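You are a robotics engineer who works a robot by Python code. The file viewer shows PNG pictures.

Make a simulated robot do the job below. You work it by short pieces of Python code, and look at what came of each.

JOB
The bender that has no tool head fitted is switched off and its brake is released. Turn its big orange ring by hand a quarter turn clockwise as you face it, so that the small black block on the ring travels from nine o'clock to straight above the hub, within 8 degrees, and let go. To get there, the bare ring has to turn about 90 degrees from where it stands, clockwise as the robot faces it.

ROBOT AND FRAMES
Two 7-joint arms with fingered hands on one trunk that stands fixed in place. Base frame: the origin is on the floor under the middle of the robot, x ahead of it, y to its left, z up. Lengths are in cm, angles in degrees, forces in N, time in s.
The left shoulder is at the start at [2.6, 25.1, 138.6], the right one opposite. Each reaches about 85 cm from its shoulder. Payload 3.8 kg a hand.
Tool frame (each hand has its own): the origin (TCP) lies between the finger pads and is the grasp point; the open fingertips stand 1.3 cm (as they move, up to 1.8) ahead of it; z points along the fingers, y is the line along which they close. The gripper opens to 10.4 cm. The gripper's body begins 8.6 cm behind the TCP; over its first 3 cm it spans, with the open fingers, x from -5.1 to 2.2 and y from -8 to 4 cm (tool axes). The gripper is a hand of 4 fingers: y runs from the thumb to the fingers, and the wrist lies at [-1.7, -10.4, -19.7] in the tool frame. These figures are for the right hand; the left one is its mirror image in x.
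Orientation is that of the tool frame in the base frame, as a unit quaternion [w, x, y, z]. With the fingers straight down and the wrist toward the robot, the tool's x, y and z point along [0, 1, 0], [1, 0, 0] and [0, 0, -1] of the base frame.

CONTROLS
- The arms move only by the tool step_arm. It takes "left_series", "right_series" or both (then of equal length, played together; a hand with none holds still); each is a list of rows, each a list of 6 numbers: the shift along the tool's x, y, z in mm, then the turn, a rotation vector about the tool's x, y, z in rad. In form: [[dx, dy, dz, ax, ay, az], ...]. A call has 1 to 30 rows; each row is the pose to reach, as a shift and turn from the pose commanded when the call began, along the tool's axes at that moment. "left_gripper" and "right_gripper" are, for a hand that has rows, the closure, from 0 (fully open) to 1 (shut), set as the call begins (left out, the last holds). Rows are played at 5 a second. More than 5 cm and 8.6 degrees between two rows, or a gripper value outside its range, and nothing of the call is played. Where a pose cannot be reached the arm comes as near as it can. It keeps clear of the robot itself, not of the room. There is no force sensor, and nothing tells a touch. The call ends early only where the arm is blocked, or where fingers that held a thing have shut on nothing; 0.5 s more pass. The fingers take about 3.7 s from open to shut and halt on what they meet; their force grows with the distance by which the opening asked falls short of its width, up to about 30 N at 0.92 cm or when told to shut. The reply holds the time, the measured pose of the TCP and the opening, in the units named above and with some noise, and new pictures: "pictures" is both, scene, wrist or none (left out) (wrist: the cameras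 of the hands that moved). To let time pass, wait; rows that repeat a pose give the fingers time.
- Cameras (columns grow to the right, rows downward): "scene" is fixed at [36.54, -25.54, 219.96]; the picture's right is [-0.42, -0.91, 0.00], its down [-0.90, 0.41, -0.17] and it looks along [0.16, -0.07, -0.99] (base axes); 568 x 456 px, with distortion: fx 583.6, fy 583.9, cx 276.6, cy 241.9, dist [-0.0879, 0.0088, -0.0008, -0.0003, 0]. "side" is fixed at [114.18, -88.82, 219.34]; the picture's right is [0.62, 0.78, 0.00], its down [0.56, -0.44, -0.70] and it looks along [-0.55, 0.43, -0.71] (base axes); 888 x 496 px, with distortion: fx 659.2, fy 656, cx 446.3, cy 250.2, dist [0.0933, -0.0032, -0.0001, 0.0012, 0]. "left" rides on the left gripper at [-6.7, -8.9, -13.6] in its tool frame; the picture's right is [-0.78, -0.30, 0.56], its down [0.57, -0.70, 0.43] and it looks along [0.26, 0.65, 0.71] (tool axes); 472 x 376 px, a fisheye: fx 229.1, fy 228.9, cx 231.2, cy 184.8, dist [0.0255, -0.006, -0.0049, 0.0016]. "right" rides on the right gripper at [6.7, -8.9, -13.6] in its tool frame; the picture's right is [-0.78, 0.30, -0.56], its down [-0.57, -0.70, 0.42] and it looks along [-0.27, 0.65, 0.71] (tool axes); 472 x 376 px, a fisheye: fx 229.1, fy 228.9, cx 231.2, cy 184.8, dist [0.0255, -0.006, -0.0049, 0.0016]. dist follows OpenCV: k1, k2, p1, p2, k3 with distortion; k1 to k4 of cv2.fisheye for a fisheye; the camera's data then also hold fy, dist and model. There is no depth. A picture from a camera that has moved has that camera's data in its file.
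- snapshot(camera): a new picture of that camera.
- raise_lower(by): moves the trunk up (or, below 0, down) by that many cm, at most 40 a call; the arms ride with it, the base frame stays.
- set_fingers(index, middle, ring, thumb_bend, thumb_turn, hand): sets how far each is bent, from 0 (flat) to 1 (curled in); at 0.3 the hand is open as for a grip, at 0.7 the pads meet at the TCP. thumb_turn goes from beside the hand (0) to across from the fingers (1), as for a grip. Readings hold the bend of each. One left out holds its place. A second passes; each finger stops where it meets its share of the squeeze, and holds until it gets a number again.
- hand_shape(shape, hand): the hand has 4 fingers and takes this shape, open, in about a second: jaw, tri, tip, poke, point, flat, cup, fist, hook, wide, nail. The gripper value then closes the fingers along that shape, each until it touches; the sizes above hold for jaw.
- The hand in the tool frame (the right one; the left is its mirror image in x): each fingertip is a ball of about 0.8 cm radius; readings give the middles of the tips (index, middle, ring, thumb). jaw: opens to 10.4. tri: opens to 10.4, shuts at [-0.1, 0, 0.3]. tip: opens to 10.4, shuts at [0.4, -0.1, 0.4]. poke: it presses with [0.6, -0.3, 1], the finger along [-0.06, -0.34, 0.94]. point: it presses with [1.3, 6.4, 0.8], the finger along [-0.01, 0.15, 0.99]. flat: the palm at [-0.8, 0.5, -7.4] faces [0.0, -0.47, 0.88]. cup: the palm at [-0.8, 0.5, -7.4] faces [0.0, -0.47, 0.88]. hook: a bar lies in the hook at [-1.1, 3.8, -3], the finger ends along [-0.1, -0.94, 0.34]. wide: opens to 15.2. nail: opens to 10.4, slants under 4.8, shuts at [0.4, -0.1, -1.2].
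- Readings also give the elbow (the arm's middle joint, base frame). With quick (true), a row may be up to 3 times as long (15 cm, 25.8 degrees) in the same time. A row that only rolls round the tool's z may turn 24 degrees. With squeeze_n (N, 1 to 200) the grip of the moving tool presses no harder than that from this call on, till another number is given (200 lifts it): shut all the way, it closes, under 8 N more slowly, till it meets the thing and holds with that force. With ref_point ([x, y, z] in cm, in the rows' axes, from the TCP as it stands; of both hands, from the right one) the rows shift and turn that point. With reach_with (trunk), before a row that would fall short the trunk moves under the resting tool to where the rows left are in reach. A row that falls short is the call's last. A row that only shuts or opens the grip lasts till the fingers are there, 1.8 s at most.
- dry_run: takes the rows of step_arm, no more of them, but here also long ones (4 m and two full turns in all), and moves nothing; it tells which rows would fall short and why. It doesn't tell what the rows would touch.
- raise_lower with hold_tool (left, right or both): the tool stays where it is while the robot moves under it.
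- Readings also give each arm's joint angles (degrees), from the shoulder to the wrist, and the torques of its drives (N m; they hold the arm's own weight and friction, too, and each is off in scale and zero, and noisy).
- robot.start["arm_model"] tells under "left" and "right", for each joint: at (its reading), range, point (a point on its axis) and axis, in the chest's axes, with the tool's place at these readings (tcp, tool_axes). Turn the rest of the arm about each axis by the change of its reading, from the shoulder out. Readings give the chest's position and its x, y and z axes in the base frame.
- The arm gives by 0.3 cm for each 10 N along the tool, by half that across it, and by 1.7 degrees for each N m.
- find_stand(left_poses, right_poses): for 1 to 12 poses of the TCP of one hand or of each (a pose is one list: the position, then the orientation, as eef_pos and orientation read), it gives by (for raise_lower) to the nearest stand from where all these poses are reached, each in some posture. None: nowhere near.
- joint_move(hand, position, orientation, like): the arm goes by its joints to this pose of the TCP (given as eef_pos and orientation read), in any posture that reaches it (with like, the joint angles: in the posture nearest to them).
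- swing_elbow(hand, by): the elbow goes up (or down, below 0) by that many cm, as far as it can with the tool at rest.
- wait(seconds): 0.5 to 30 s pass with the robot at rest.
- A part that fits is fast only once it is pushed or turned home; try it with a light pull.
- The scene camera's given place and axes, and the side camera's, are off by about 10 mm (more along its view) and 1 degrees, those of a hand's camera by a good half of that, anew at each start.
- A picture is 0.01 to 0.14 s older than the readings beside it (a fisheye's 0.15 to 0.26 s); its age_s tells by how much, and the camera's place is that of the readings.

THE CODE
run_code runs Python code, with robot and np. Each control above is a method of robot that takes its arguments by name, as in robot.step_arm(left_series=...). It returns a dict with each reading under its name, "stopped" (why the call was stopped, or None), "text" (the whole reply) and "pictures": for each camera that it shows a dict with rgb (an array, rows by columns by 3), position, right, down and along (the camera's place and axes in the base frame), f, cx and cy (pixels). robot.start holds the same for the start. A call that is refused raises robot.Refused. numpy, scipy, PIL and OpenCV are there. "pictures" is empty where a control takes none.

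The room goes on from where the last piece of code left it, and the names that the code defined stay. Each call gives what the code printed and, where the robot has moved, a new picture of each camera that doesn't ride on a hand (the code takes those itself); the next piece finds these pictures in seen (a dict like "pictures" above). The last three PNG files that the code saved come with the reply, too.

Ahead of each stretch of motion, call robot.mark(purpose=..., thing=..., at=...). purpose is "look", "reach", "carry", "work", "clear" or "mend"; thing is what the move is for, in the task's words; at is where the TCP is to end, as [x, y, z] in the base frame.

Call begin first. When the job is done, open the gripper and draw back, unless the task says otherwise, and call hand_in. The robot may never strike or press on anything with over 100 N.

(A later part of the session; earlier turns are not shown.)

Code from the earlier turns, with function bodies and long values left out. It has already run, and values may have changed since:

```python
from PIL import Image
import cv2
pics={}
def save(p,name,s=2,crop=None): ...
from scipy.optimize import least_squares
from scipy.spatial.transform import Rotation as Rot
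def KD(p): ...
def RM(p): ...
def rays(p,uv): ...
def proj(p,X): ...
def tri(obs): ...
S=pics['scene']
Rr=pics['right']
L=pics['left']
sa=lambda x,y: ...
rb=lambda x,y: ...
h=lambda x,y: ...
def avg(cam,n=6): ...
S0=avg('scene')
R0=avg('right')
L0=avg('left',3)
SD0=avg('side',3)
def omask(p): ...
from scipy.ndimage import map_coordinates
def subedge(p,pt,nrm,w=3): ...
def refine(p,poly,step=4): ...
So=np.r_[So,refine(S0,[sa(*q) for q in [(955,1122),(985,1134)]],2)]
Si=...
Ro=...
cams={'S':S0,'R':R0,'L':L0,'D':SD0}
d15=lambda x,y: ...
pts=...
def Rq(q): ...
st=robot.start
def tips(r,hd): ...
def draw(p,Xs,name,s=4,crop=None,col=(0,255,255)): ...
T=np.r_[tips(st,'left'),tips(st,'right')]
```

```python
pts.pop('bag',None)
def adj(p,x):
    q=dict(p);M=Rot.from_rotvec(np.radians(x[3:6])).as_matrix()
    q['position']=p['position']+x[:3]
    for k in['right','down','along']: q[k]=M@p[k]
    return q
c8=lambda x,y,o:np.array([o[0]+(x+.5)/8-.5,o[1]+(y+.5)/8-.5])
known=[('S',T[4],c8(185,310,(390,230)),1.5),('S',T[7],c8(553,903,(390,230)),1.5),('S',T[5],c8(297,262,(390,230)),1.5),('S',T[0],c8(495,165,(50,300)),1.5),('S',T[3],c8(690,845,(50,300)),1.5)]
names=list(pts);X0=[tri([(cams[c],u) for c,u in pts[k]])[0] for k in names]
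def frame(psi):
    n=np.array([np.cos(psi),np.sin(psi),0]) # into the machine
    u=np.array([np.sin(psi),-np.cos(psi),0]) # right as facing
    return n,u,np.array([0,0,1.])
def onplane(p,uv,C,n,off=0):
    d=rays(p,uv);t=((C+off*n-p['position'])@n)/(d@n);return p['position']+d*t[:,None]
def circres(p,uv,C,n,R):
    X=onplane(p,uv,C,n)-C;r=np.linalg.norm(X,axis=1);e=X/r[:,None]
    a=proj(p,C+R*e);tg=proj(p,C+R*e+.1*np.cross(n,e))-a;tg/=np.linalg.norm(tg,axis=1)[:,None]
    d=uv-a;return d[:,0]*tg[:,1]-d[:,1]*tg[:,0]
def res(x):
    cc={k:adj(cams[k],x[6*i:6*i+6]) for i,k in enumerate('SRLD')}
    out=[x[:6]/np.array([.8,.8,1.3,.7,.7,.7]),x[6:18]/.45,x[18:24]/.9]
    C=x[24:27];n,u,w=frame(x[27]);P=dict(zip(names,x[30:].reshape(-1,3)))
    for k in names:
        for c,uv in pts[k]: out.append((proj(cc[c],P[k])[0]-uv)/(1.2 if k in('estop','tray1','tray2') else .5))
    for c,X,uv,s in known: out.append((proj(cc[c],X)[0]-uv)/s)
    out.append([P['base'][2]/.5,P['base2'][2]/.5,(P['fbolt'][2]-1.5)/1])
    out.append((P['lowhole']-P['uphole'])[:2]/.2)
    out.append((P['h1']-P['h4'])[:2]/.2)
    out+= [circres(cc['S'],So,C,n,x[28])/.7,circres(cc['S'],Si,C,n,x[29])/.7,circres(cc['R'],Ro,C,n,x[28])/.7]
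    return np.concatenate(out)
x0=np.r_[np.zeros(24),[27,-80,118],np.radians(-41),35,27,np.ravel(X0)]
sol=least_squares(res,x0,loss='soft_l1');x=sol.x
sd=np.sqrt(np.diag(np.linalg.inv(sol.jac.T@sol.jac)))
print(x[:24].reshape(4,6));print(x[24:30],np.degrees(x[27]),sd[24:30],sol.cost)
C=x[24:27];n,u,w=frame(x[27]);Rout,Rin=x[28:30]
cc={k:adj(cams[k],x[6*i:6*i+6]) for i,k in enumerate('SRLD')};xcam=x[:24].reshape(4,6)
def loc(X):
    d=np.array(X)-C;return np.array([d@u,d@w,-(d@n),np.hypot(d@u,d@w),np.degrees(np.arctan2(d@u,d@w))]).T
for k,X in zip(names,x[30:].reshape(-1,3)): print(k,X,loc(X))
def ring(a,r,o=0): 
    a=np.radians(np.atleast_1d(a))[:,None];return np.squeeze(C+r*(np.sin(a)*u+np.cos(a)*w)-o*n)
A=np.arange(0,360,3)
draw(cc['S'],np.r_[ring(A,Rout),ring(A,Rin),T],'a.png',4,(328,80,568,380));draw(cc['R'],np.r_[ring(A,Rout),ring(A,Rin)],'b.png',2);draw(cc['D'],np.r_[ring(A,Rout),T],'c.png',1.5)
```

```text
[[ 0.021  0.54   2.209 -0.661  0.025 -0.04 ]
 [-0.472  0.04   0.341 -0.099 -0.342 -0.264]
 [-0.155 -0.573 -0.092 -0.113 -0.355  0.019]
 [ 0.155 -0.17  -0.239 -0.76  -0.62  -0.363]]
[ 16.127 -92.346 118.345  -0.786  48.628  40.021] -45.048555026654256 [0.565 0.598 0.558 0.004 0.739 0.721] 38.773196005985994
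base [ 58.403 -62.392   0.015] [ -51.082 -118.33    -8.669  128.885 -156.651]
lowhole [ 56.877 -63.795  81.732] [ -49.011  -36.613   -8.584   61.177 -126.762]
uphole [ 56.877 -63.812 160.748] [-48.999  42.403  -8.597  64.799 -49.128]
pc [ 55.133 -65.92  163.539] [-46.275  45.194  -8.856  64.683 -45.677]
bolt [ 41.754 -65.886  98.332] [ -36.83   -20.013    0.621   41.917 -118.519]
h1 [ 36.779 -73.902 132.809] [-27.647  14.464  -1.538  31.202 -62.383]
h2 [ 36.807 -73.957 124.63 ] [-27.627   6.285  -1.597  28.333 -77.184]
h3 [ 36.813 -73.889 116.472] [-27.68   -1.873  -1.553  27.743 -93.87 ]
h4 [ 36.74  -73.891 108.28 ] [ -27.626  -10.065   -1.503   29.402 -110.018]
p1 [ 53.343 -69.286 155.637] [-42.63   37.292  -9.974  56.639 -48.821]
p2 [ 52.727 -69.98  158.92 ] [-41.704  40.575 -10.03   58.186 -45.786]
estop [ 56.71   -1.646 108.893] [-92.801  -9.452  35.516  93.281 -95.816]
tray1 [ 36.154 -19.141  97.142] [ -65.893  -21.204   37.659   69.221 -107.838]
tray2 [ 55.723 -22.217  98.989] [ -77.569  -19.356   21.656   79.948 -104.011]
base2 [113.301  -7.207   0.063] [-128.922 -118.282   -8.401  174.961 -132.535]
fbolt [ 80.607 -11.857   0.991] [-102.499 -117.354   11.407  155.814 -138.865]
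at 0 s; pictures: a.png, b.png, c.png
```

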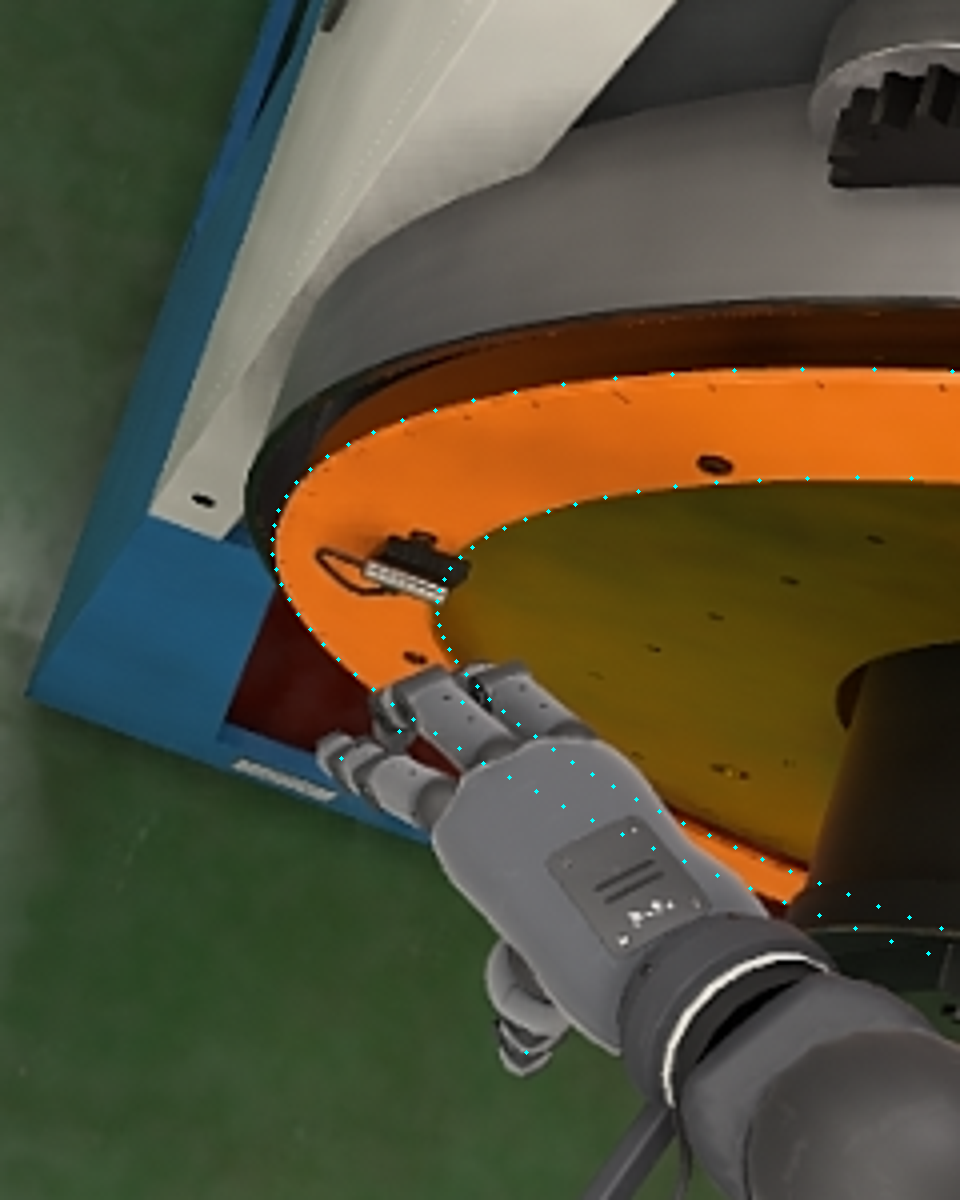

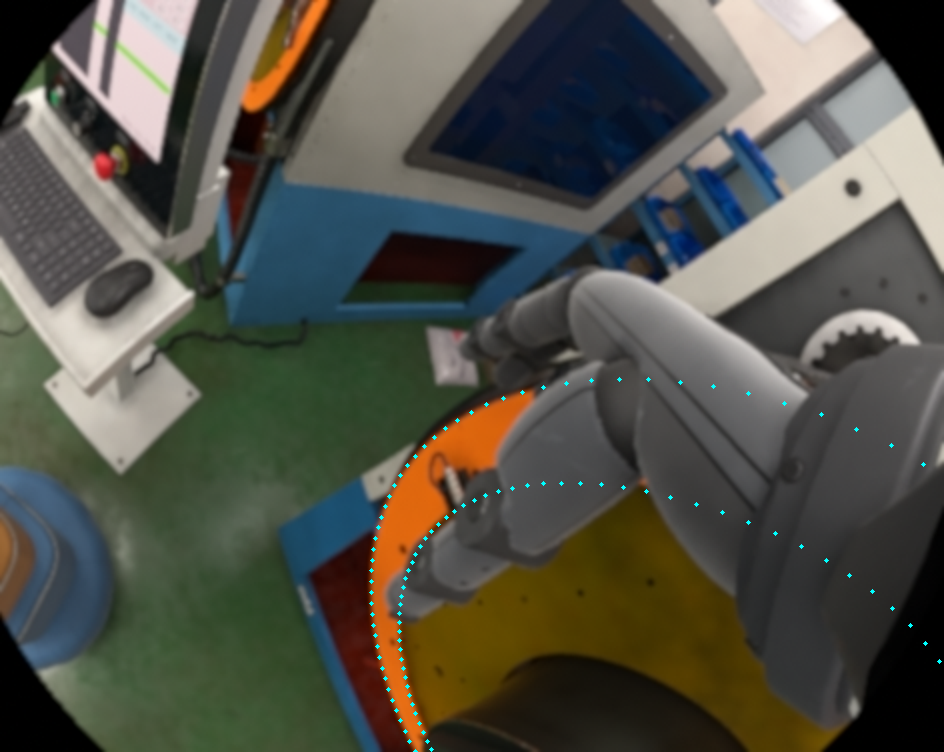

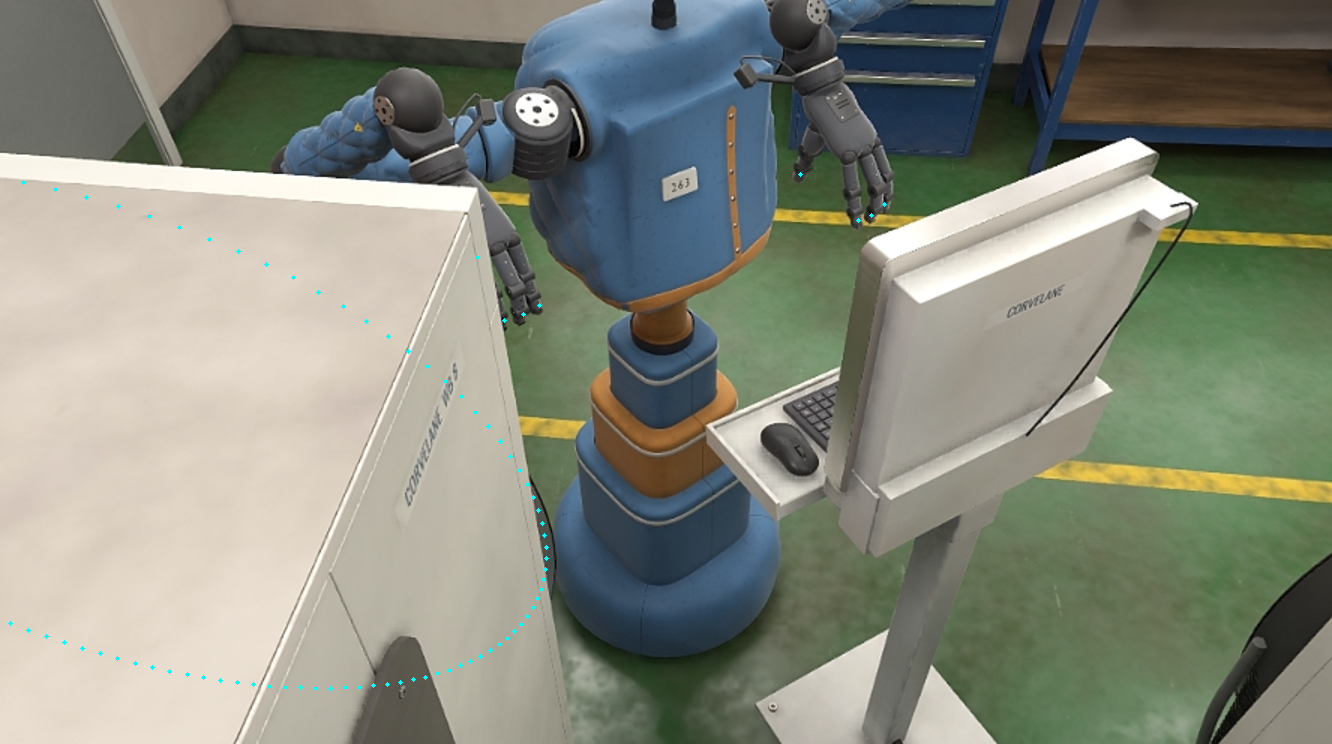

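```python
Sc,Rc=cc['S'],cc['R']
print('bolts',loc(onplane(Sc,[sa(519,823),sa(530,671),sa(893,581)],C,n)))
print('boltsR',loc(onplane(Rc,[rb(286,698),rb(265,884),rb(428,545),rb(323,1075)],C,n)))
print('ticks',loc(onplane(Sc,[sa(*q) for q in[(1179,485),(1026,482),(890,485),(776,496),(669,505),(585,522),(512,541),(452,563),(408,587),(388,616),(353,703),(404,793)]],C,n)))
print('white end',loc(tri([(Sc,sa(458,710)),(Rc,rb(377,537))])[0]))
print('loop',loc(tri([(Sc,sa(400,690)),(Rc,rb(355,508))])[0]))
A=np.arange(0,360,1.5)
draw(Sc,np.r_[ring(A,Rout,-2),ring(A,Rout,-3),ring(A,Rout,-4),ring(A,Rin,-2),ring(A,15,-1.6),ring(A,15,12)],'a.png',5,(368,130,568,380))
draw(Rc,np.r_[ring(A,Rin,-2),ring(A,15,-1.6),ring(A,15,12)],'b.png',5,(170,220,420,376))
g=lambda p,ga=.5:dict(p,rgb=(255*(p['rgb']/255.)**ga).astype(np.uint8))
save(g(S0),'c.png',5,(368,120,568,380))
```

```text
bolts [[ -36.358  -22.409   -0.      42.709 -121.648]
 [ -42.057   -1.065    0.      42.07   -91.451]
 [ -36.411   19.833   -0.      41.462  -61.424]]
boltsR [[ -36.741  -21.168    0.      42.403 -119.948]
 [ -21.31   -36.639    0.      42.386 -149.817]
 [ -42.744   -0.442    0.      42.746  -90.593]
 [  -0.271  -41.824    0.      41.825 -179.629]]
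ticks [[ -33.966   33.02    -0.      47.371  -45.809]
 [ -36.773   29.873    0.      47.378  -50.911]
 [ -39.3     26.514    0.      47.408  -55.994]
 [ -41.352   22.896    0.      47.268  -61.027]
 [ -43.476   19.322    0.      47.576  -66.038]
 [ -45.011   15.492   -0.      47.603  -71.007]
 [ -46.344   11.518   -0.      47.754  -76.043]
 [ -47.362    7.372   -0.      47.932  -81.152]
 [ -47.959    3.277   -0.      48.071  -86.091]
 [ -47.759   -0.724   -0.      47.764  -90.869]
 [ -46.242  -13.431   -0.      48.153 -106.196]
 [ -41.286  -24.438   -0.      47.976 -120.622]]
white end [-44.047  -1.473   2.231  44.071 -91.915]
loop [-46.081  -3.073   1.799  46.183 -93.816]
at 0 s; pictures: a.png, b.png, c.png
```

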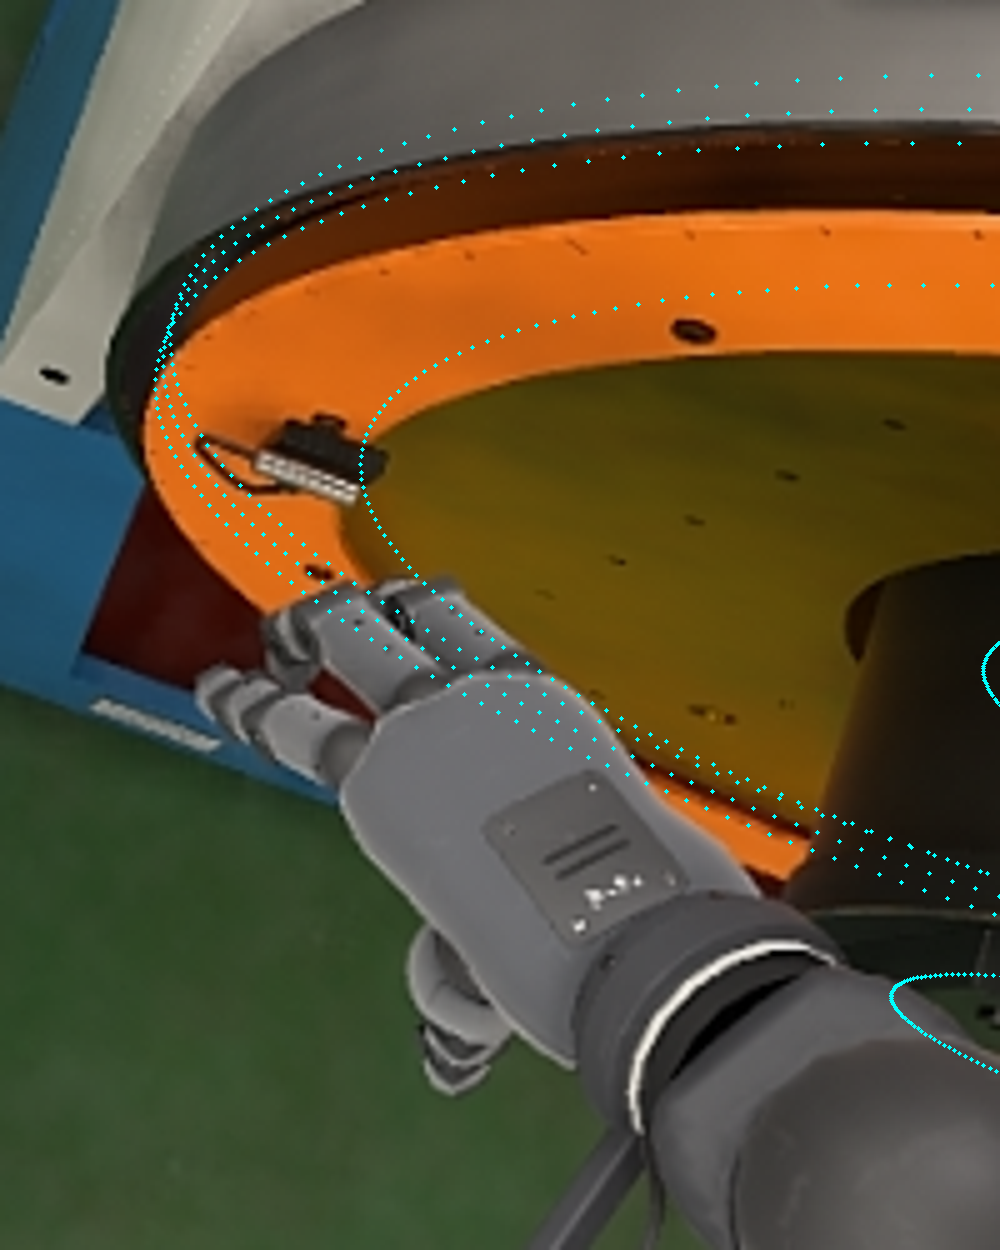

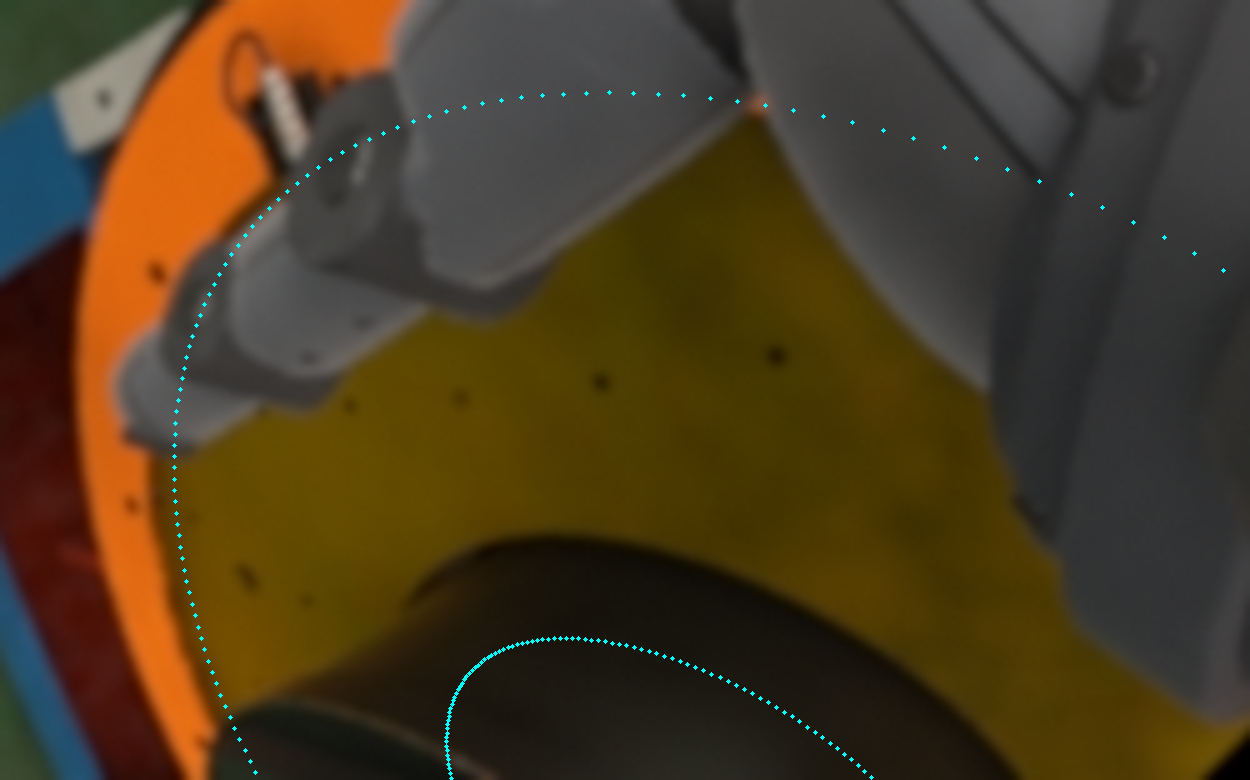

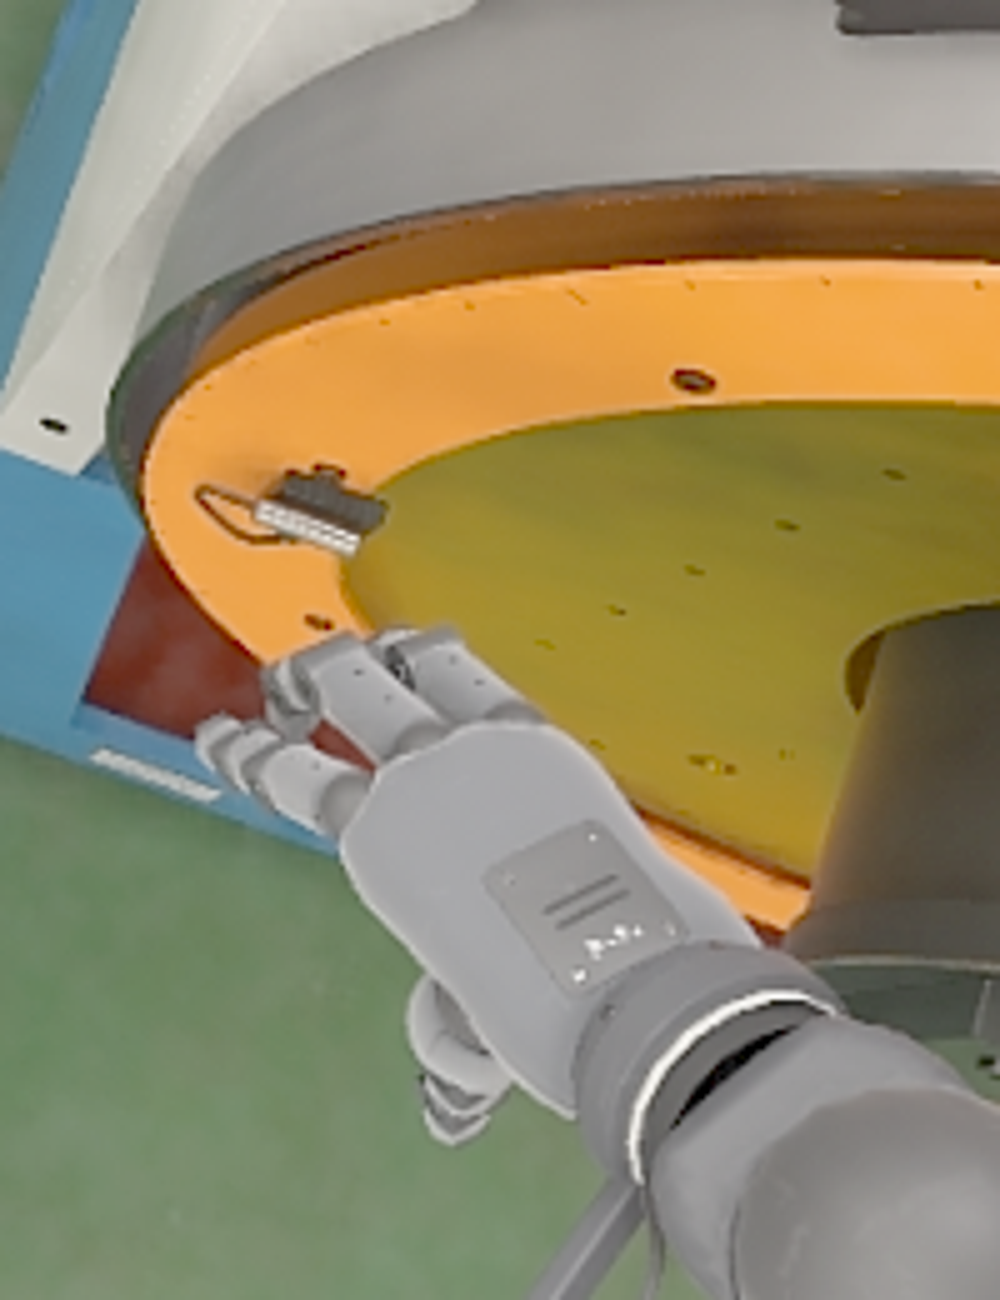

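```python
from scipy.spatial.transform import Slerp
def quat(R): q=Rot.from_matrix(R).as_quat();return [float(q[3]),float(q[0]),float(q[1]),float(q[2])]
def gpose(a,o=0,r=None,sg=1,tilt=0):
    r=(Rout+Rin)/2 if r is None else r
    y=sg*(np.sin(np.radians(a))*u+np.cos(np.radians(a))*w);z=n
    R=np.array([np.cross(y,z),y,z]).T@Rot.from_rotvec([np.radians(tilt),0,0]).as_matrix()
    return ring(a,r,o),R
def rows(cur,poses):
    p0,R0_=cur
    return [[float(v) for v in np.r_[R0_.T@(p-p0)*10,Rot.from_matrix(R0_.T@R).as_rotvec()]] for p,R in poses]
cur=(np.array(st['right_eef_pos']),Rq(st['right_orientation']))
print(loc(cur[0]),loc(st['right_elbow']),loc([2.6,-25.1,138.6]))
for sg in(1,-1):
  for a0 in(-110,-72,-60):
    ps=[gpose(a0,8,sg=sg),gpose(a0,-.5,sg=sg)]+[gpose(a0+d,-.5,sg=sg) for d in range(6,97,6)]+[gpose(a0+96,8,sg=sg)]
    r=robot.dry_run(right_series=rows(cur,ps));print(sg,a0,r['text'])
```

```text
[-41.914  23.375  19.575  47.991 -60.852] [-12.597  24.665  37.157  27.695 -27.054] [-37.937  20.255  57.147  43.005 -61.902]
1 -110 every row is in reach
right fingertips at the last pose, as now bent (base frame): [[19.9, -77.3, 167.0], [18.4, -79.0, 167.6], [16.4, -80.3, 168.1], [16.8, -80.1, 155.7]]
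1 -72 right hand would fall short: row 17, 18, 19 (row 17: the arm is stretched; short by 2.9 cm and 4.0 degrees; another posture of the arm reaches the last pose; with reach_with the robot looks for a place from which the rows are in reach)
right fingertips at the last pose, as now bent (base frame): [[-3.3, -100.4, 164.9], [-4.7, -102.0, 164.1], [-6.6, -103.2, 163.0], [-0.8, -97.6, 153.6]]
1 -60 right hand would fall short: row 15, 16, 17, 18, 19 (row 15: the arm is stretched; short by 2.7 cm and 4.0 degrees; no clear posture reaches the last pose from here; with reach_with the robot looks for a place from which the rows are in reach)
right fingertips at the last pose, as now bent (base frame): [[-9.8, -106.9, 159.9], [-11.1, -108.3, 158.6], [-12.7, -109.4, 157.1], [-5.7, -102.5, 149.6]]
-1 -110 right hand would fall short: row 1, 2, 3, 15, 16, 17, 18, 19 (row 1: joint 3, 7 at its end (1 is at the shoulder); short by 12.8 cm and 43.0 degrees; another posture of the arm reaches the last pose; with reach_with the robot looks for a place from which the rows are in reach)
right fingertips at the last pose, as now bent (base frame): [[16.2, -81.0, 156.1], [17.8, -79.5, 155.4], [19.2, -77.6, 155.0], [18.9, -78.0, 167.4]]
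-1 -72 right hand would fall short: row 1, 2, 3, 4, 5, 6, 7, 8, 9, 10, 11, 12, 13, 14, 15, 16, 17, 18, 19 (row 1: joint 4 at its end (1 is at the shoulder); short by 7.8 cm and 85.0 degrees; no clear posture reaches the last pose from here; with reach_with the robot looks for a place from which the rows are in reach)
right fingertips at the last pose, as now bent (base frame): [[-1.5, -98.5, 153.2], [0.1, -97.1, 154.0], [1.4, -95.3, 155.1], [-4.2, -101.0, 164.5]]
-1 -60 right hand would fall short: row 1, 2, 3, 4, 5, 6, 7, 8, 9, 10, 11, 12, 13, 14, 15, 16, 17, 18, 19 (row 1: joint 4 at its end (1 is at the shoulder); short by 5.1 cm and 73.0 degrees; no clear posture reaches the last pose from here; with reach_with the robot looks for a place from which the rows are in reach)
right fingertips at the last pose, as now bent (base frame): [[-6.3, -103.4, 148.9], [-4.9, -102.1, 150.2], [-3.8, -100.5, 151.7], [-10.7, -107.5, 159.3]]
at 0 s; pictures: scene, side
```

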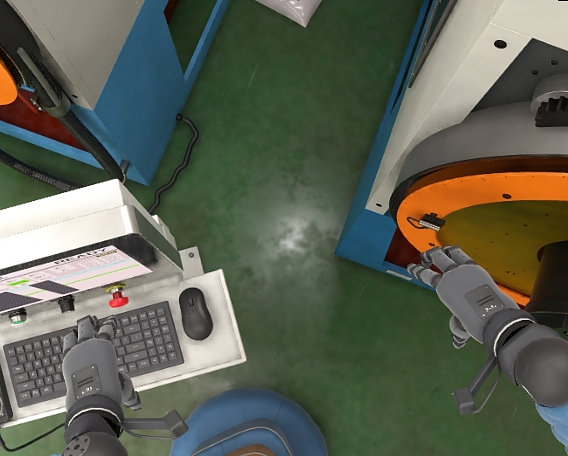

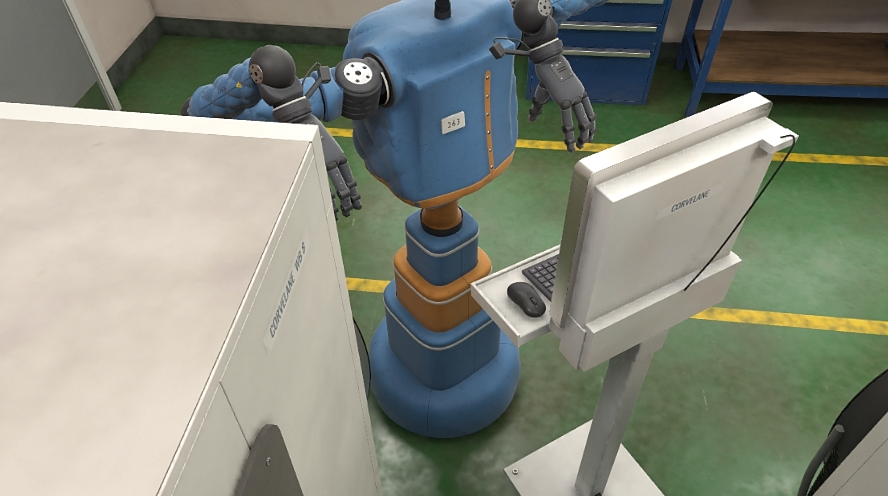

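```python
def ease(N): t=np.arange(1,N+1)/N;return t*t*(3-2*t)
def path(A_,B_,N):
    sl=Slerp([0,1],Rot.from_matrix([A_[1],B_[1]]))
    return [(A_[0]+(B_[0]-A_[0])*s,sl(s).as_matrix()) for s in ease(N)]
A0=-106
pre=gpose(A0,7)
ps=path(cur,pre,22)
hp=np.array([[1.2,7.5,.5],[-3.5,7.5,.5],[0,-6.9,.5],[-5.1,4,-8.6],[2.2,4,-8.6],[6.7,-8.9,-13.6],[-1.7,-10.4,-19.7]])
for p,R in ps[::2]+ps[-1:]:
    l=loc(p+hp@R.T);print(l[:,2].min().round(1),l[:,0].min().round(1),l[:,3].min().round(1),'wrist',l[-1,:3])
print(np.degrees(np.linalg.norm(rows(cur,ps)[-1][3:])))
print(robot.dry_run(right_series=rows(cur,ps))['text'])
# shroud front edge
sh=[sa(*q) for q in[(1150,372),(900,378),(700,400),(550,432),(430,478),(350,535),(310,595),(308,650),(335,715)]]
for o in(0,-.5,-1,-1.5,-2,-2.5): print(o,loc(onplane(Sc,sh,C,n,-o))[:,3])
```

```text
11.7 -48.1 43.4 wrist [-33.407  42.851  25.744]
11.3 -48.3 42.4 wrist [-33.915  41.143  26.113]
10.5 -48.6 40.7 wrist [-34.73   37.866  26.793]
9.7 -48.9 38.8 wrist [-35.584  33.122  27.673]
8.9 -49.3 37.1 wrist [-36.21   27.097  28.554]
8.2 -49.5 36.0 wrist [-36.405  20.146  29.182]
7.7 -49.7 35.5 wrist [-36.104  12.812  29.347]
7.3 -49.9 35.7 wrist [-35.395   5.758  28.984]
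7.0 -50.4 34.5 wrist [-34.492  -0.342  28.223]
6.7 -50.7 34.0 wrist [-33.66   -4.889  27.366]
6.5 -50.8 34.0 wrist [-33.15   -7.383  26.784]
6.5 -50.8 34.0 wrist [-33.079  -7.717  26.7  ]
104.832204858866
every row is in reach
right fingertips at the last pose, as now bent (base frame): [[45.1, -53.7, 103.5], [45.7, -53.3, 105.7], [45.8, -52.6, 108.0], [37.1, -61.4, 107.9]]
0 [53.605 53.366 53.001 52.59  52.002 51.292 50.676 49.996 49.156]
-0.5 [52.644 52.47  52.197 51.901 51.469 50.961 50.58  50.121 49.558]
-1 [51.686 51.583 51.407 51.233 50.967 50.671 50.533 50.303 50.024]
-1.5 [50.732 50.704 50.633 50.587 50.496 50.422 50.537 50.542 50.55 ]
-2 [49.782 49.834 49.874 49.965 50.058 50.216 50.591 50.837 51.136]
-2.5 [48.836 48.974 49.131 49.367 49.653 50.052 50.696 51.187 51.78 ]
at 0 s; pictures: scene, side
```

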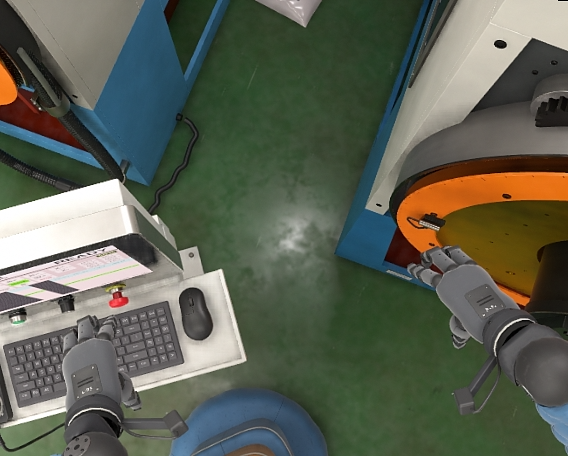

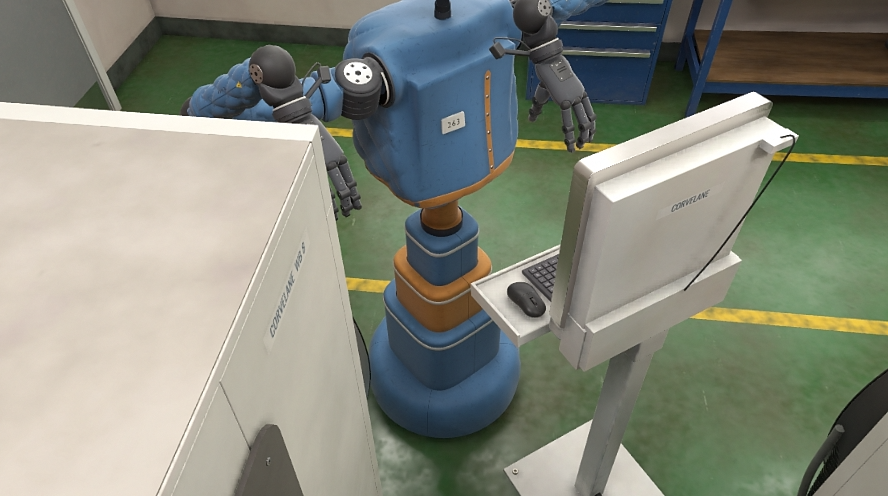

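```python
robot.mark(purpose='reach',thing='big orange ring',at=[float(v) for v in gpose(A0,-.4)[0]])
r1=robot.step_arm(right_series=rows(cur,ps),right_gripper=0)
cmd=pre
print(r1['text']);print(loc(r1['right_eef_pos']),loc(r1['right_elbow']))
S1=avg('scene');R1=avg('right')
def adjhand(p):
    # carry the start correction along with the hand
    q=dict(p);M=RM(p)@np.linalg.inv(RM(R0))
    return adj(p,np.r_[M@xcam[1,:3],M@xcam[1,3:]])
A=np.arange(0,360,2);T1=tips(r1,'right')
draw(adj(S1,xcam[0]),np.r_[T1],'a.png',5,(328,130,568,380));draw(adjhand(R1),np.r_[ring(A,Rout),ring(A,Rin),T1],'b.png',3)
```

```text
clock: 4.8
left_eef_pos: [43.06, -4.87, 140.51]
left_orientation: [-0.002, 0.707, 0.707, 0.0]
left_finger_gap: 10.36
left_shape: jaw
left_bend: [0.3, 0.3, 0.3, 0.3, 0.98]
left_fingertips: [[-1.22, 5.95, 0.24], [1.11, 6.03, 0.44], [3.44, 5.94, -0.08], [-0.09, -6.01, 0.1]]
left_joint angles: [128.2, 8.1, -91.3, 95.3, 90.2, -88.7, 87.2]
left_joint torques: [13.64, 4.49, 5.65, -3.72, -0.85, 0.15, 0.01]
left_elbow: [28.47, 26.66, 158.09]
right_eef_pos: [41.21, -57.3, 106.15]
right_orientation: [0.608, 0.179, 0.686, -0.358]
right_finger_gap: 10.35
right_shape: jaw
right_bend: [0.3, 0.3, 0.3, 0.3, 0.98]
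right_fingertips: [[1.23, 5.91, 0.34], [-1.1, 5.92, 0.38], [-3.56, 6.01, 0.05], [0.02, -5.93, 0.18]]
right_joint angles: [61.4, 88.2, -118.5, 108.2, -62.6, -55.7, 47.4]
right_joint torques: [4.79, 7.65, 5.32, 1.1, -0.27, -0.81, -0.06]
right_elbow: [4.94, -57.48, 135.42]
right joints allow a turn about the tool's z of: [150.0, -170.0]
trunk travel left (down, up): [-53.6, 22.0]
chest position: [0.85, -0.24, 138.55]
chest axes: [[0.9999, 0.0, -0.017], [0.0, 1.0, 0.0018], [0.017, -0.0018, 0.9999]]
[ -42.512  -12.195    7.081   44.226 -106.006] [-16.716  17.075  32.578  23.895 -44.391]
at 5 s; pictures: scene, side, a.png, b.png
```

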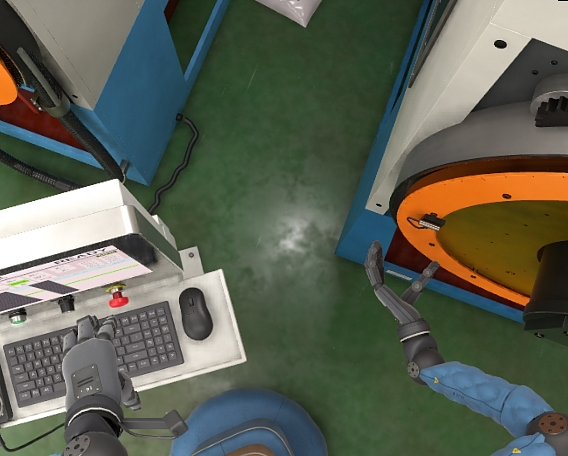

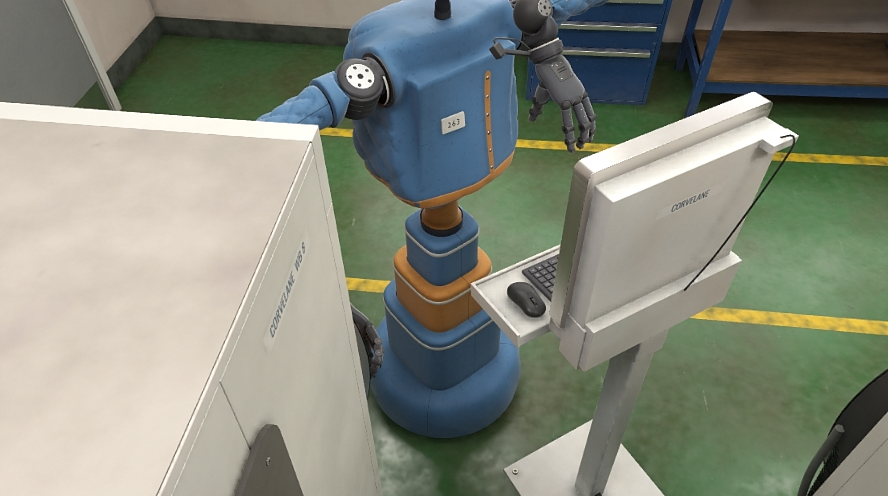

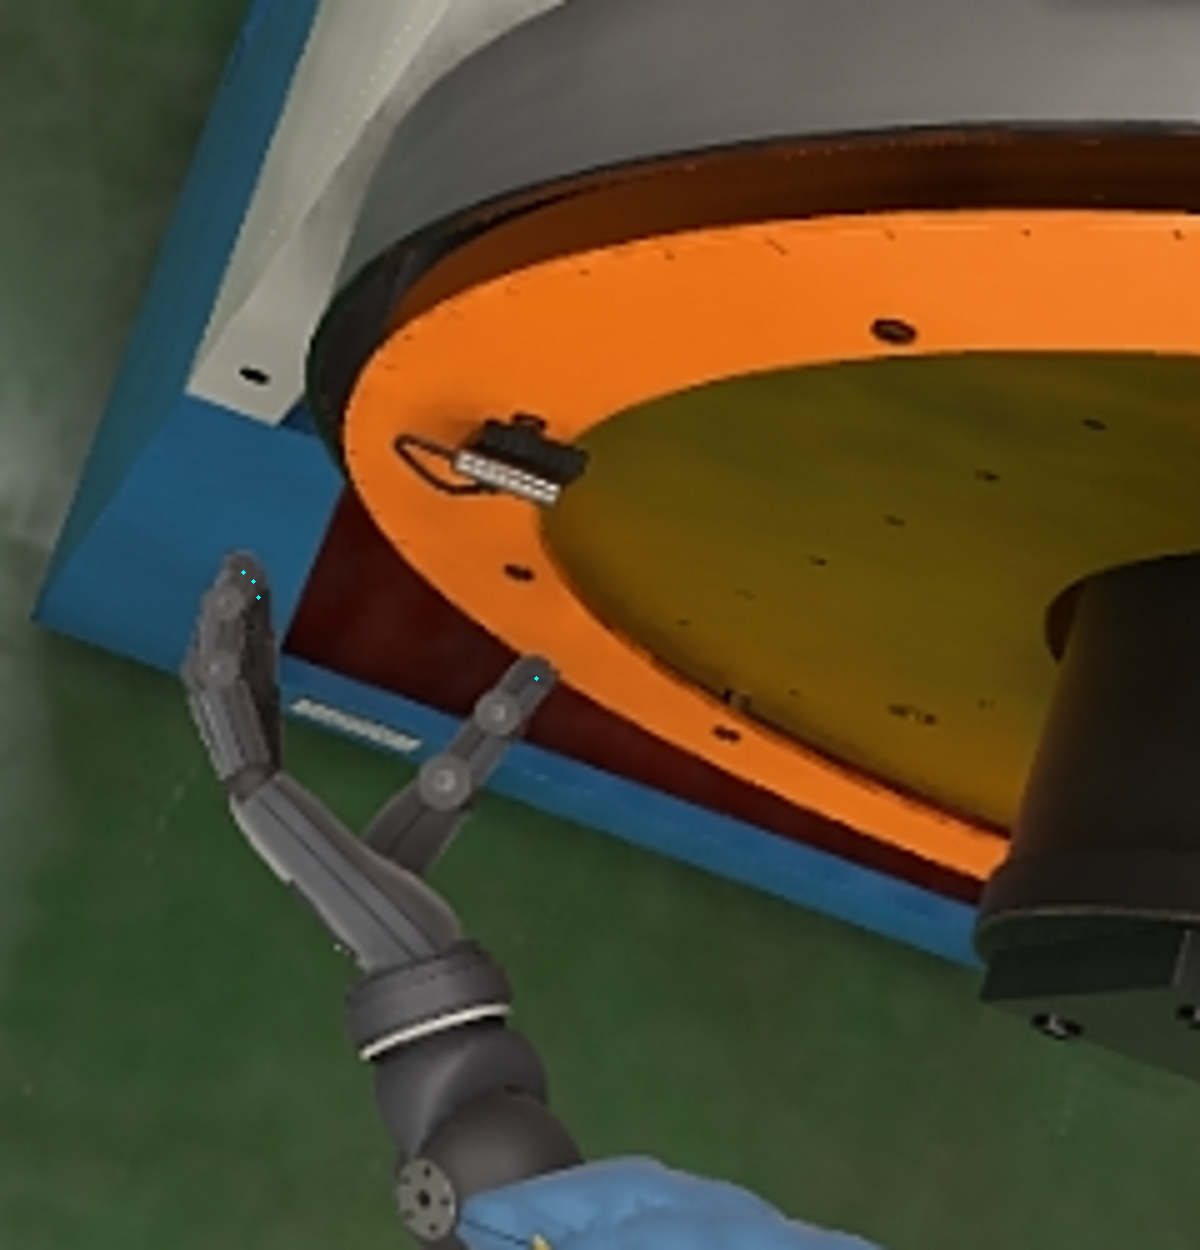

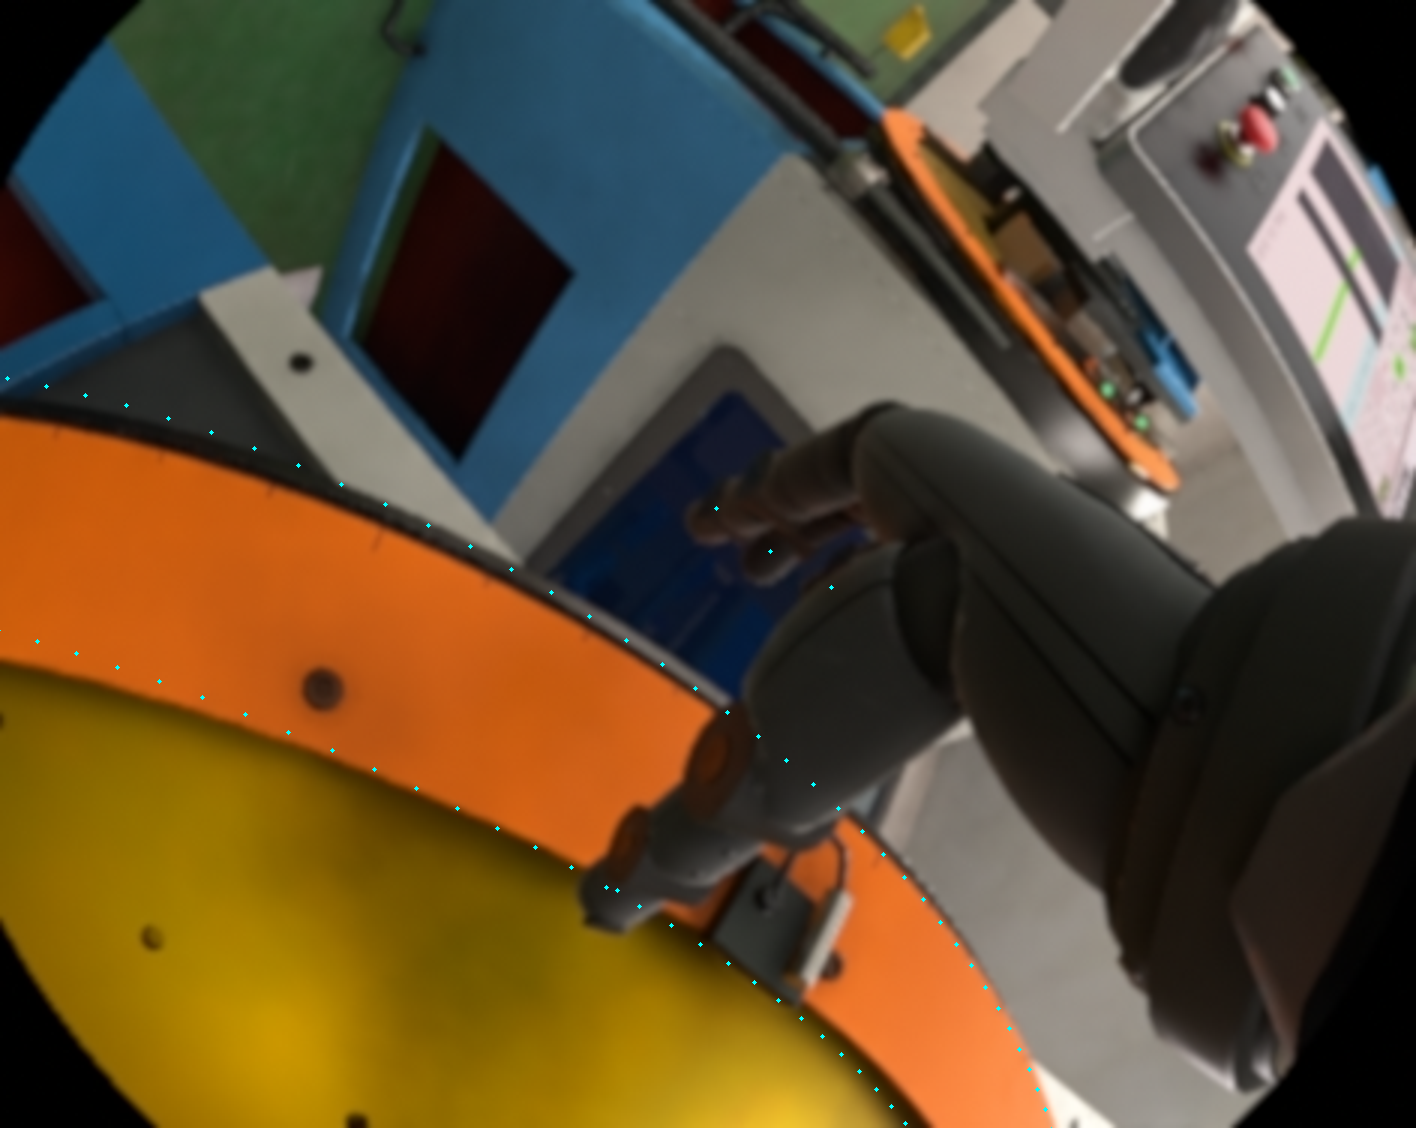

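```python
t3=lambda x,y:np.array([(x+.5)/3-.5,(y+.5)/3-.5])
sb=lambda x,y:np.array([328+(x+.5)/5-.5,130+(y+.5)/5-.5])
Qo=np.r_[refine(R1,[t3(*q) for q in[(20,417),(160,447),(275,483),(385,527),(490,577),(590,630),(700,702)]],6),refine(R1,[t3(*q) for q in[(852,820),(900,870),(935,915)]],5)]
Qi=np.r_[refine(R1,[t3(*q) for q in[(20,663),(150,695),(300,745),(450,805),(570,860)]],6),refine(R1,[t3(*q) for q in[(815,1015),(865,1062),(915,1115)]],5)]
So=np.r_[So,refine(S1,[sb(*q) for q in[(450,603),(505,645)]]),refine(S1,[sb(*q) for q in[(575,688),(700,757),(850,826),(970,877)]])]
Si=np.r_[Si,refine(S1,[sb(*q) for q in[(575,590),(640,650),(710,695)]]),refine(S1,[sb(*q) for q in[(760,724),(850,770)]])]
cams['Q']=R1
pts['lowhole'].append(('Q',t3(301,363)));pts['estop'].append(('Q',t3(1259,128)))
pts.pop('bolt')
pts['h5']=[('S',sb(744,594)),('Q',t3(152,937))]
pts['wc1']=[('S',sb(187,391)),('R',rb(203,555)),('Q',t3(272,267))][:0] or [('S',sb(277,425)),('R',rb(219,604)),('Q',t3(200,295))]
pts['white']=[('S',sa(458,712)),('R',rb(377,537)),('Q',t3(845,895))]
known+= [('S',T1[3],sb(535,677),.7),('S',T1[2],sb(240,571),.7)]
known+= [('Q',T1[3],t3(615,893),2.5),('Q',T1[0],t3(710,518),2.5),('Q',T1[1],t3(766,559),2.5)]
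bolts=[('S',sa(519,823),-30),('S',sa(530,671),0),('S',sa(893,581),30),('S',sb(726,735),-60),('R',rb(286,698),-30),('R',rb(265,884),-60),('Q',t3(323,690),-30),('Q',t3(828,966),0)]
ticks=[('S',sa(*q),a) for q,a in zip([(1179,485),(1026,482),(890,485),(669,505),(585,522),(512,541),(452,563),(408,587)],[45,40,35,25,20,15,10,5])]+[('Q',t3(*q),a) for q,a in zip([(57,431),(162,456),(271,490),(487,582),(587,634)],[-45,-40,-35,-25,-20])]
def handadj(p,xx):
    M=RM(p)@np.linalg.inv(RM(R0));return adj(p,np.r_[M@xx[:3],M@xx[3:6]])
cc['Q']=adjhand(R1)
names=list(pts);X0=[tri([(cc[c],uv) for c,uv in pts[k]])[0] for k in names]
def mk(x):
    c_={k:adj(cams[k],x[6*i:6*i+6]) for i,k in enumerate('SRLD')}
    c_['Q']=adj(handadj(R1,x[6:12]),x[36:42]);return c_
def res2(x,verbose=False):
    c_=mk(x)
    out={'prior':np.r_[x[:6]/np.array([.8,.8,1.5,.7,.7,.7]),x[6:18]/.45,x[18:24]/.9,x[33:36]/.4,x[36:39]/.07,x[39:42]/.15]}
    C=x[24:27];n,u,w=frame(x[27]);P=dict(zip(names,x[42:].reshape(-1,3)))
    for k in names: out[k]=np.concatenate([(proj(c_[c],P[k])[0]-uv)/(1.5 if k in('estop','tray1','tray2','white','wc1') else .5) for c,uv in pts[k]])
    out['known']=np.concatenate([(proj(c_[c],X)[0]-uv)/s for c,X,uv,s in known])
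    rp=lambda a,r:C+r*(np.sin(np.radians(a+x[30]))*u+np.cos(np.radians(a+x[30]))*w)
    out['bolts']=np.concatenate([(proj(c_[c],rp(a,x[31]))[0]-uv)/.5 for c,uv,a in bolts])
    out['ticks']=np.concatenate([(proj(c_[c],rp(a,x[32]))[0]-uv)/.6 for c,uv,a in ticks])
    out['geo']=np.r_[P['base'][2]/.5,P['base2'][2]/.5,(P['fbolt'][2]-1.5)/1,(P['lowhole']-P['uphole'])[:2]/.2,(P['h1']-P['h4'])[:2]/.2]
    for nm,c,e,R_,b in(('So','S',So,x[28],x[33]),('Si','S',Si,x[29],-x[33]),('Ro','R',Ro,x[28],x[34]),('Qo','Q',Qo,x[28],x[35]),('Qi','Q',Qi,x[29],-x[35])): out[nm]=(circres(c_[c],e,C,n,R_)+b)/.7
    if verbose:
        for k,v in out.items(): print(k,v.round(1) if len(v)<36 else (v.mean().round(2),v.std().round(2)))
    return np.concatenate(list(out.values()))
sol2=least_squares(res2,np.r_[x[:30],-91,42,47.5,np.zeros(9),np.ravel(X0)],loss='soft_l1');y=sol2.x
res2(y,True);sd=np.sqrt(np.diag(np.linalg.inv(sol2.jac.T@sol2.jac)))
print(y[:24].reshape(4,6));print(y[24:42],np.degrees(y[27]),sd[24:33],sol2.cost)
C=y[24:27];n,u,w=frame(y[27]);Rout,Rin=y[28:30];cc=mk(y);xcam=y[:24].reshape(4,6)
for k,X in zip(names,y[42:].reshape(-1,3)): print(k,loc(X))
print(loc(r1['right_eef_pos']))
draw(adj(S1,xcam[0]),np.r_[ring(A,Rout),ring(A,Rin),T1],'a.png',5,(328,130,568,380));draw(cc['Q'],np.r_[ring(A,Rout),ring(A,Rin),T1],'b.png',3)
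```

```text
prior [-0.2  0.9  1.4 -1.1 -0.1 -0.1 -1.1  0.5  2.  -0.6 -1.  -0.4 -0.4 -1.4  0.6 -0.5 -0.9  0.   0.1 -0.2 -0.2 -0.7 -0.6 -0.3 -1.4 -0.1  0.7 -0.3 -0.3 -0.1  0.4
  0.1 -0.7]
base [ 0.6 -0.4 -0.9  0.3 -1.2  0.2]
lowhole [ 0.3 -0.2 -0.8  0.5  0.8 -0.6  0.5 -0.6]
uphole [-0.3 -0.2  0.3  0.5]
pc [ 0.6  0.1 -0.8 -0.5]
h1 [ 0.1  0.1 -0.  -0.1]
h2 [ 0.  0. -0. -0.]
h3 [ 0.3  0.1 -0.2 -0.3]
h4 [-0.5 -0.2  0.3  0.5]
p1 [-0.3 -0.1  0.4  0.3]
p2 [-0.5 -0.1  0.6  0.4]
estop [-0.2 -0.  -0.2  0.2  0.2  0.4 -0.3  0.6]
tray1 [ 0.1  0.  -0.2  0.2  0.1 -0.2  0.4 -0. ]
tray2 [-0.2  0.   0.1 -0.3  0.1  0.2 -0.4  0.1]
base2 [-0.6  0.2  1.1  1.5]
fbolt [ 0.3 -0.  -0.3 -0.5]
h5 [ 0.4  0.2  0.1 -0.1]
wc1 [ 0.   0.1  0.1 -0.2 -0.  -0. ]
white [-0.4 -0.4 -0.7  0.  -0.1  0.5]
known [ 0.1  0.3  0.3 -0.3  0.4 -0.3 -0.6  0.2 -0.1 -0.9  0.1  0.1  0.6  0.2 -0.3 -0.   0.1  0.3 -0.3  0.4]
bolts [ 0.7 -2.4  0.3 -2.5  0.9 -4.5  1.2 -2.2  0.4 -0.3  0.3 -0.3 -0.1 -0.3 -0.2 -0.4]
ticks [-0.2 -3.7 -0.1 -3.7 -0.2 -3.6 -0.5 -2.9 -1.2 -2.8 -0.5 -2.2  0.7 -1.8  1.1 -1.3 -0.   0.6 -0.2  0.3 -0.   0.6 -0.2  0.7 -0.9  1.3]
geo [ 0.2  0.2 -0.3  0.4 -1.   0.1 -0. ]
So (np.float64(0.02), np.float64(0.65))
Si (np.float64(0.07), np.float64(0.78))
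Ro (np.float64(-0.02), np.float64(0.41))
Qo (np.float64(-0.04), np.float64(0.17))
Qi (np.float64(-0.02), np.float64(0.32))
[[-0.129  0.688  2.154 -0.756 -0.053 -0.092]
 [-0.485  0.244  0.91  -0.275 -0.437 -0.183]
 [-0.163 -0.646  0.276 -0.209 -0.398  0.008]
 [ 0.124 -0.142 -0.203 -0.6   -0.521 -0.245]]
[ 16.724 -91.07  119.725  -0.785  47.314  39.25  -90.099  41.175  46.991  -0.553  -0.058   0.292  -0.019  -0.021  -0.01    0.064   0.022  -0.111] -44.990203992960396 [0.165 0.153 0.138 0.003 0.172 0.158 0.13  0.16  0.179] 83.73630397508653
base [ -49.698 -119.616   -9.521  129.53  -157.438]
lowhole [ -47.679  -36.763   -8.831   60.206 -127.634]
uphole [-47.756  41.665  -8.633  63.377 -48.897]
pc [-45.065  44.457  -8.844  63.303 -45.389]
h1 [-26.615  14.011  -1.645  30.078 -62.236]
h2 [-26.598   5.937  -1.71   27.252 -77.417]
h3 [-26.654  -2.112  -1.677  26.737 -94.53 ]
h4 [ -26.609  -10.164   -1.626   28.484 -110.906]
p1 [-41.448  36.622  -9.972  55.309 -48.537]
p2 [-40.534  39.878 -10.016  56.862 -45.467]
estop [-91.336 -10.282  34.944  91.913 -96.423]
tray1 [ -64.531  -21.664   37.037   68.07  -108.558]
tray2 [ -76.127  -19.875   21.136   78.679 -104.632]
base2 [-127.537 -119.608   -9.33   174.848 -133.162]
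fbolt [-101.111 -118.511   10.545  155.783 -139.53 ]
h5 [ -26.482  -18.845   -1.788   32.503 -125.437]
wc1 [ -45.052  -44.005   -8.877   62.977 -134.326]
white [-42.905  -2.326   1.879  42.968 -93.104]
[ -41.194  -13.575    6.558   43.373 -108.239]
at 5 s; pictures: a.png, b.png
```

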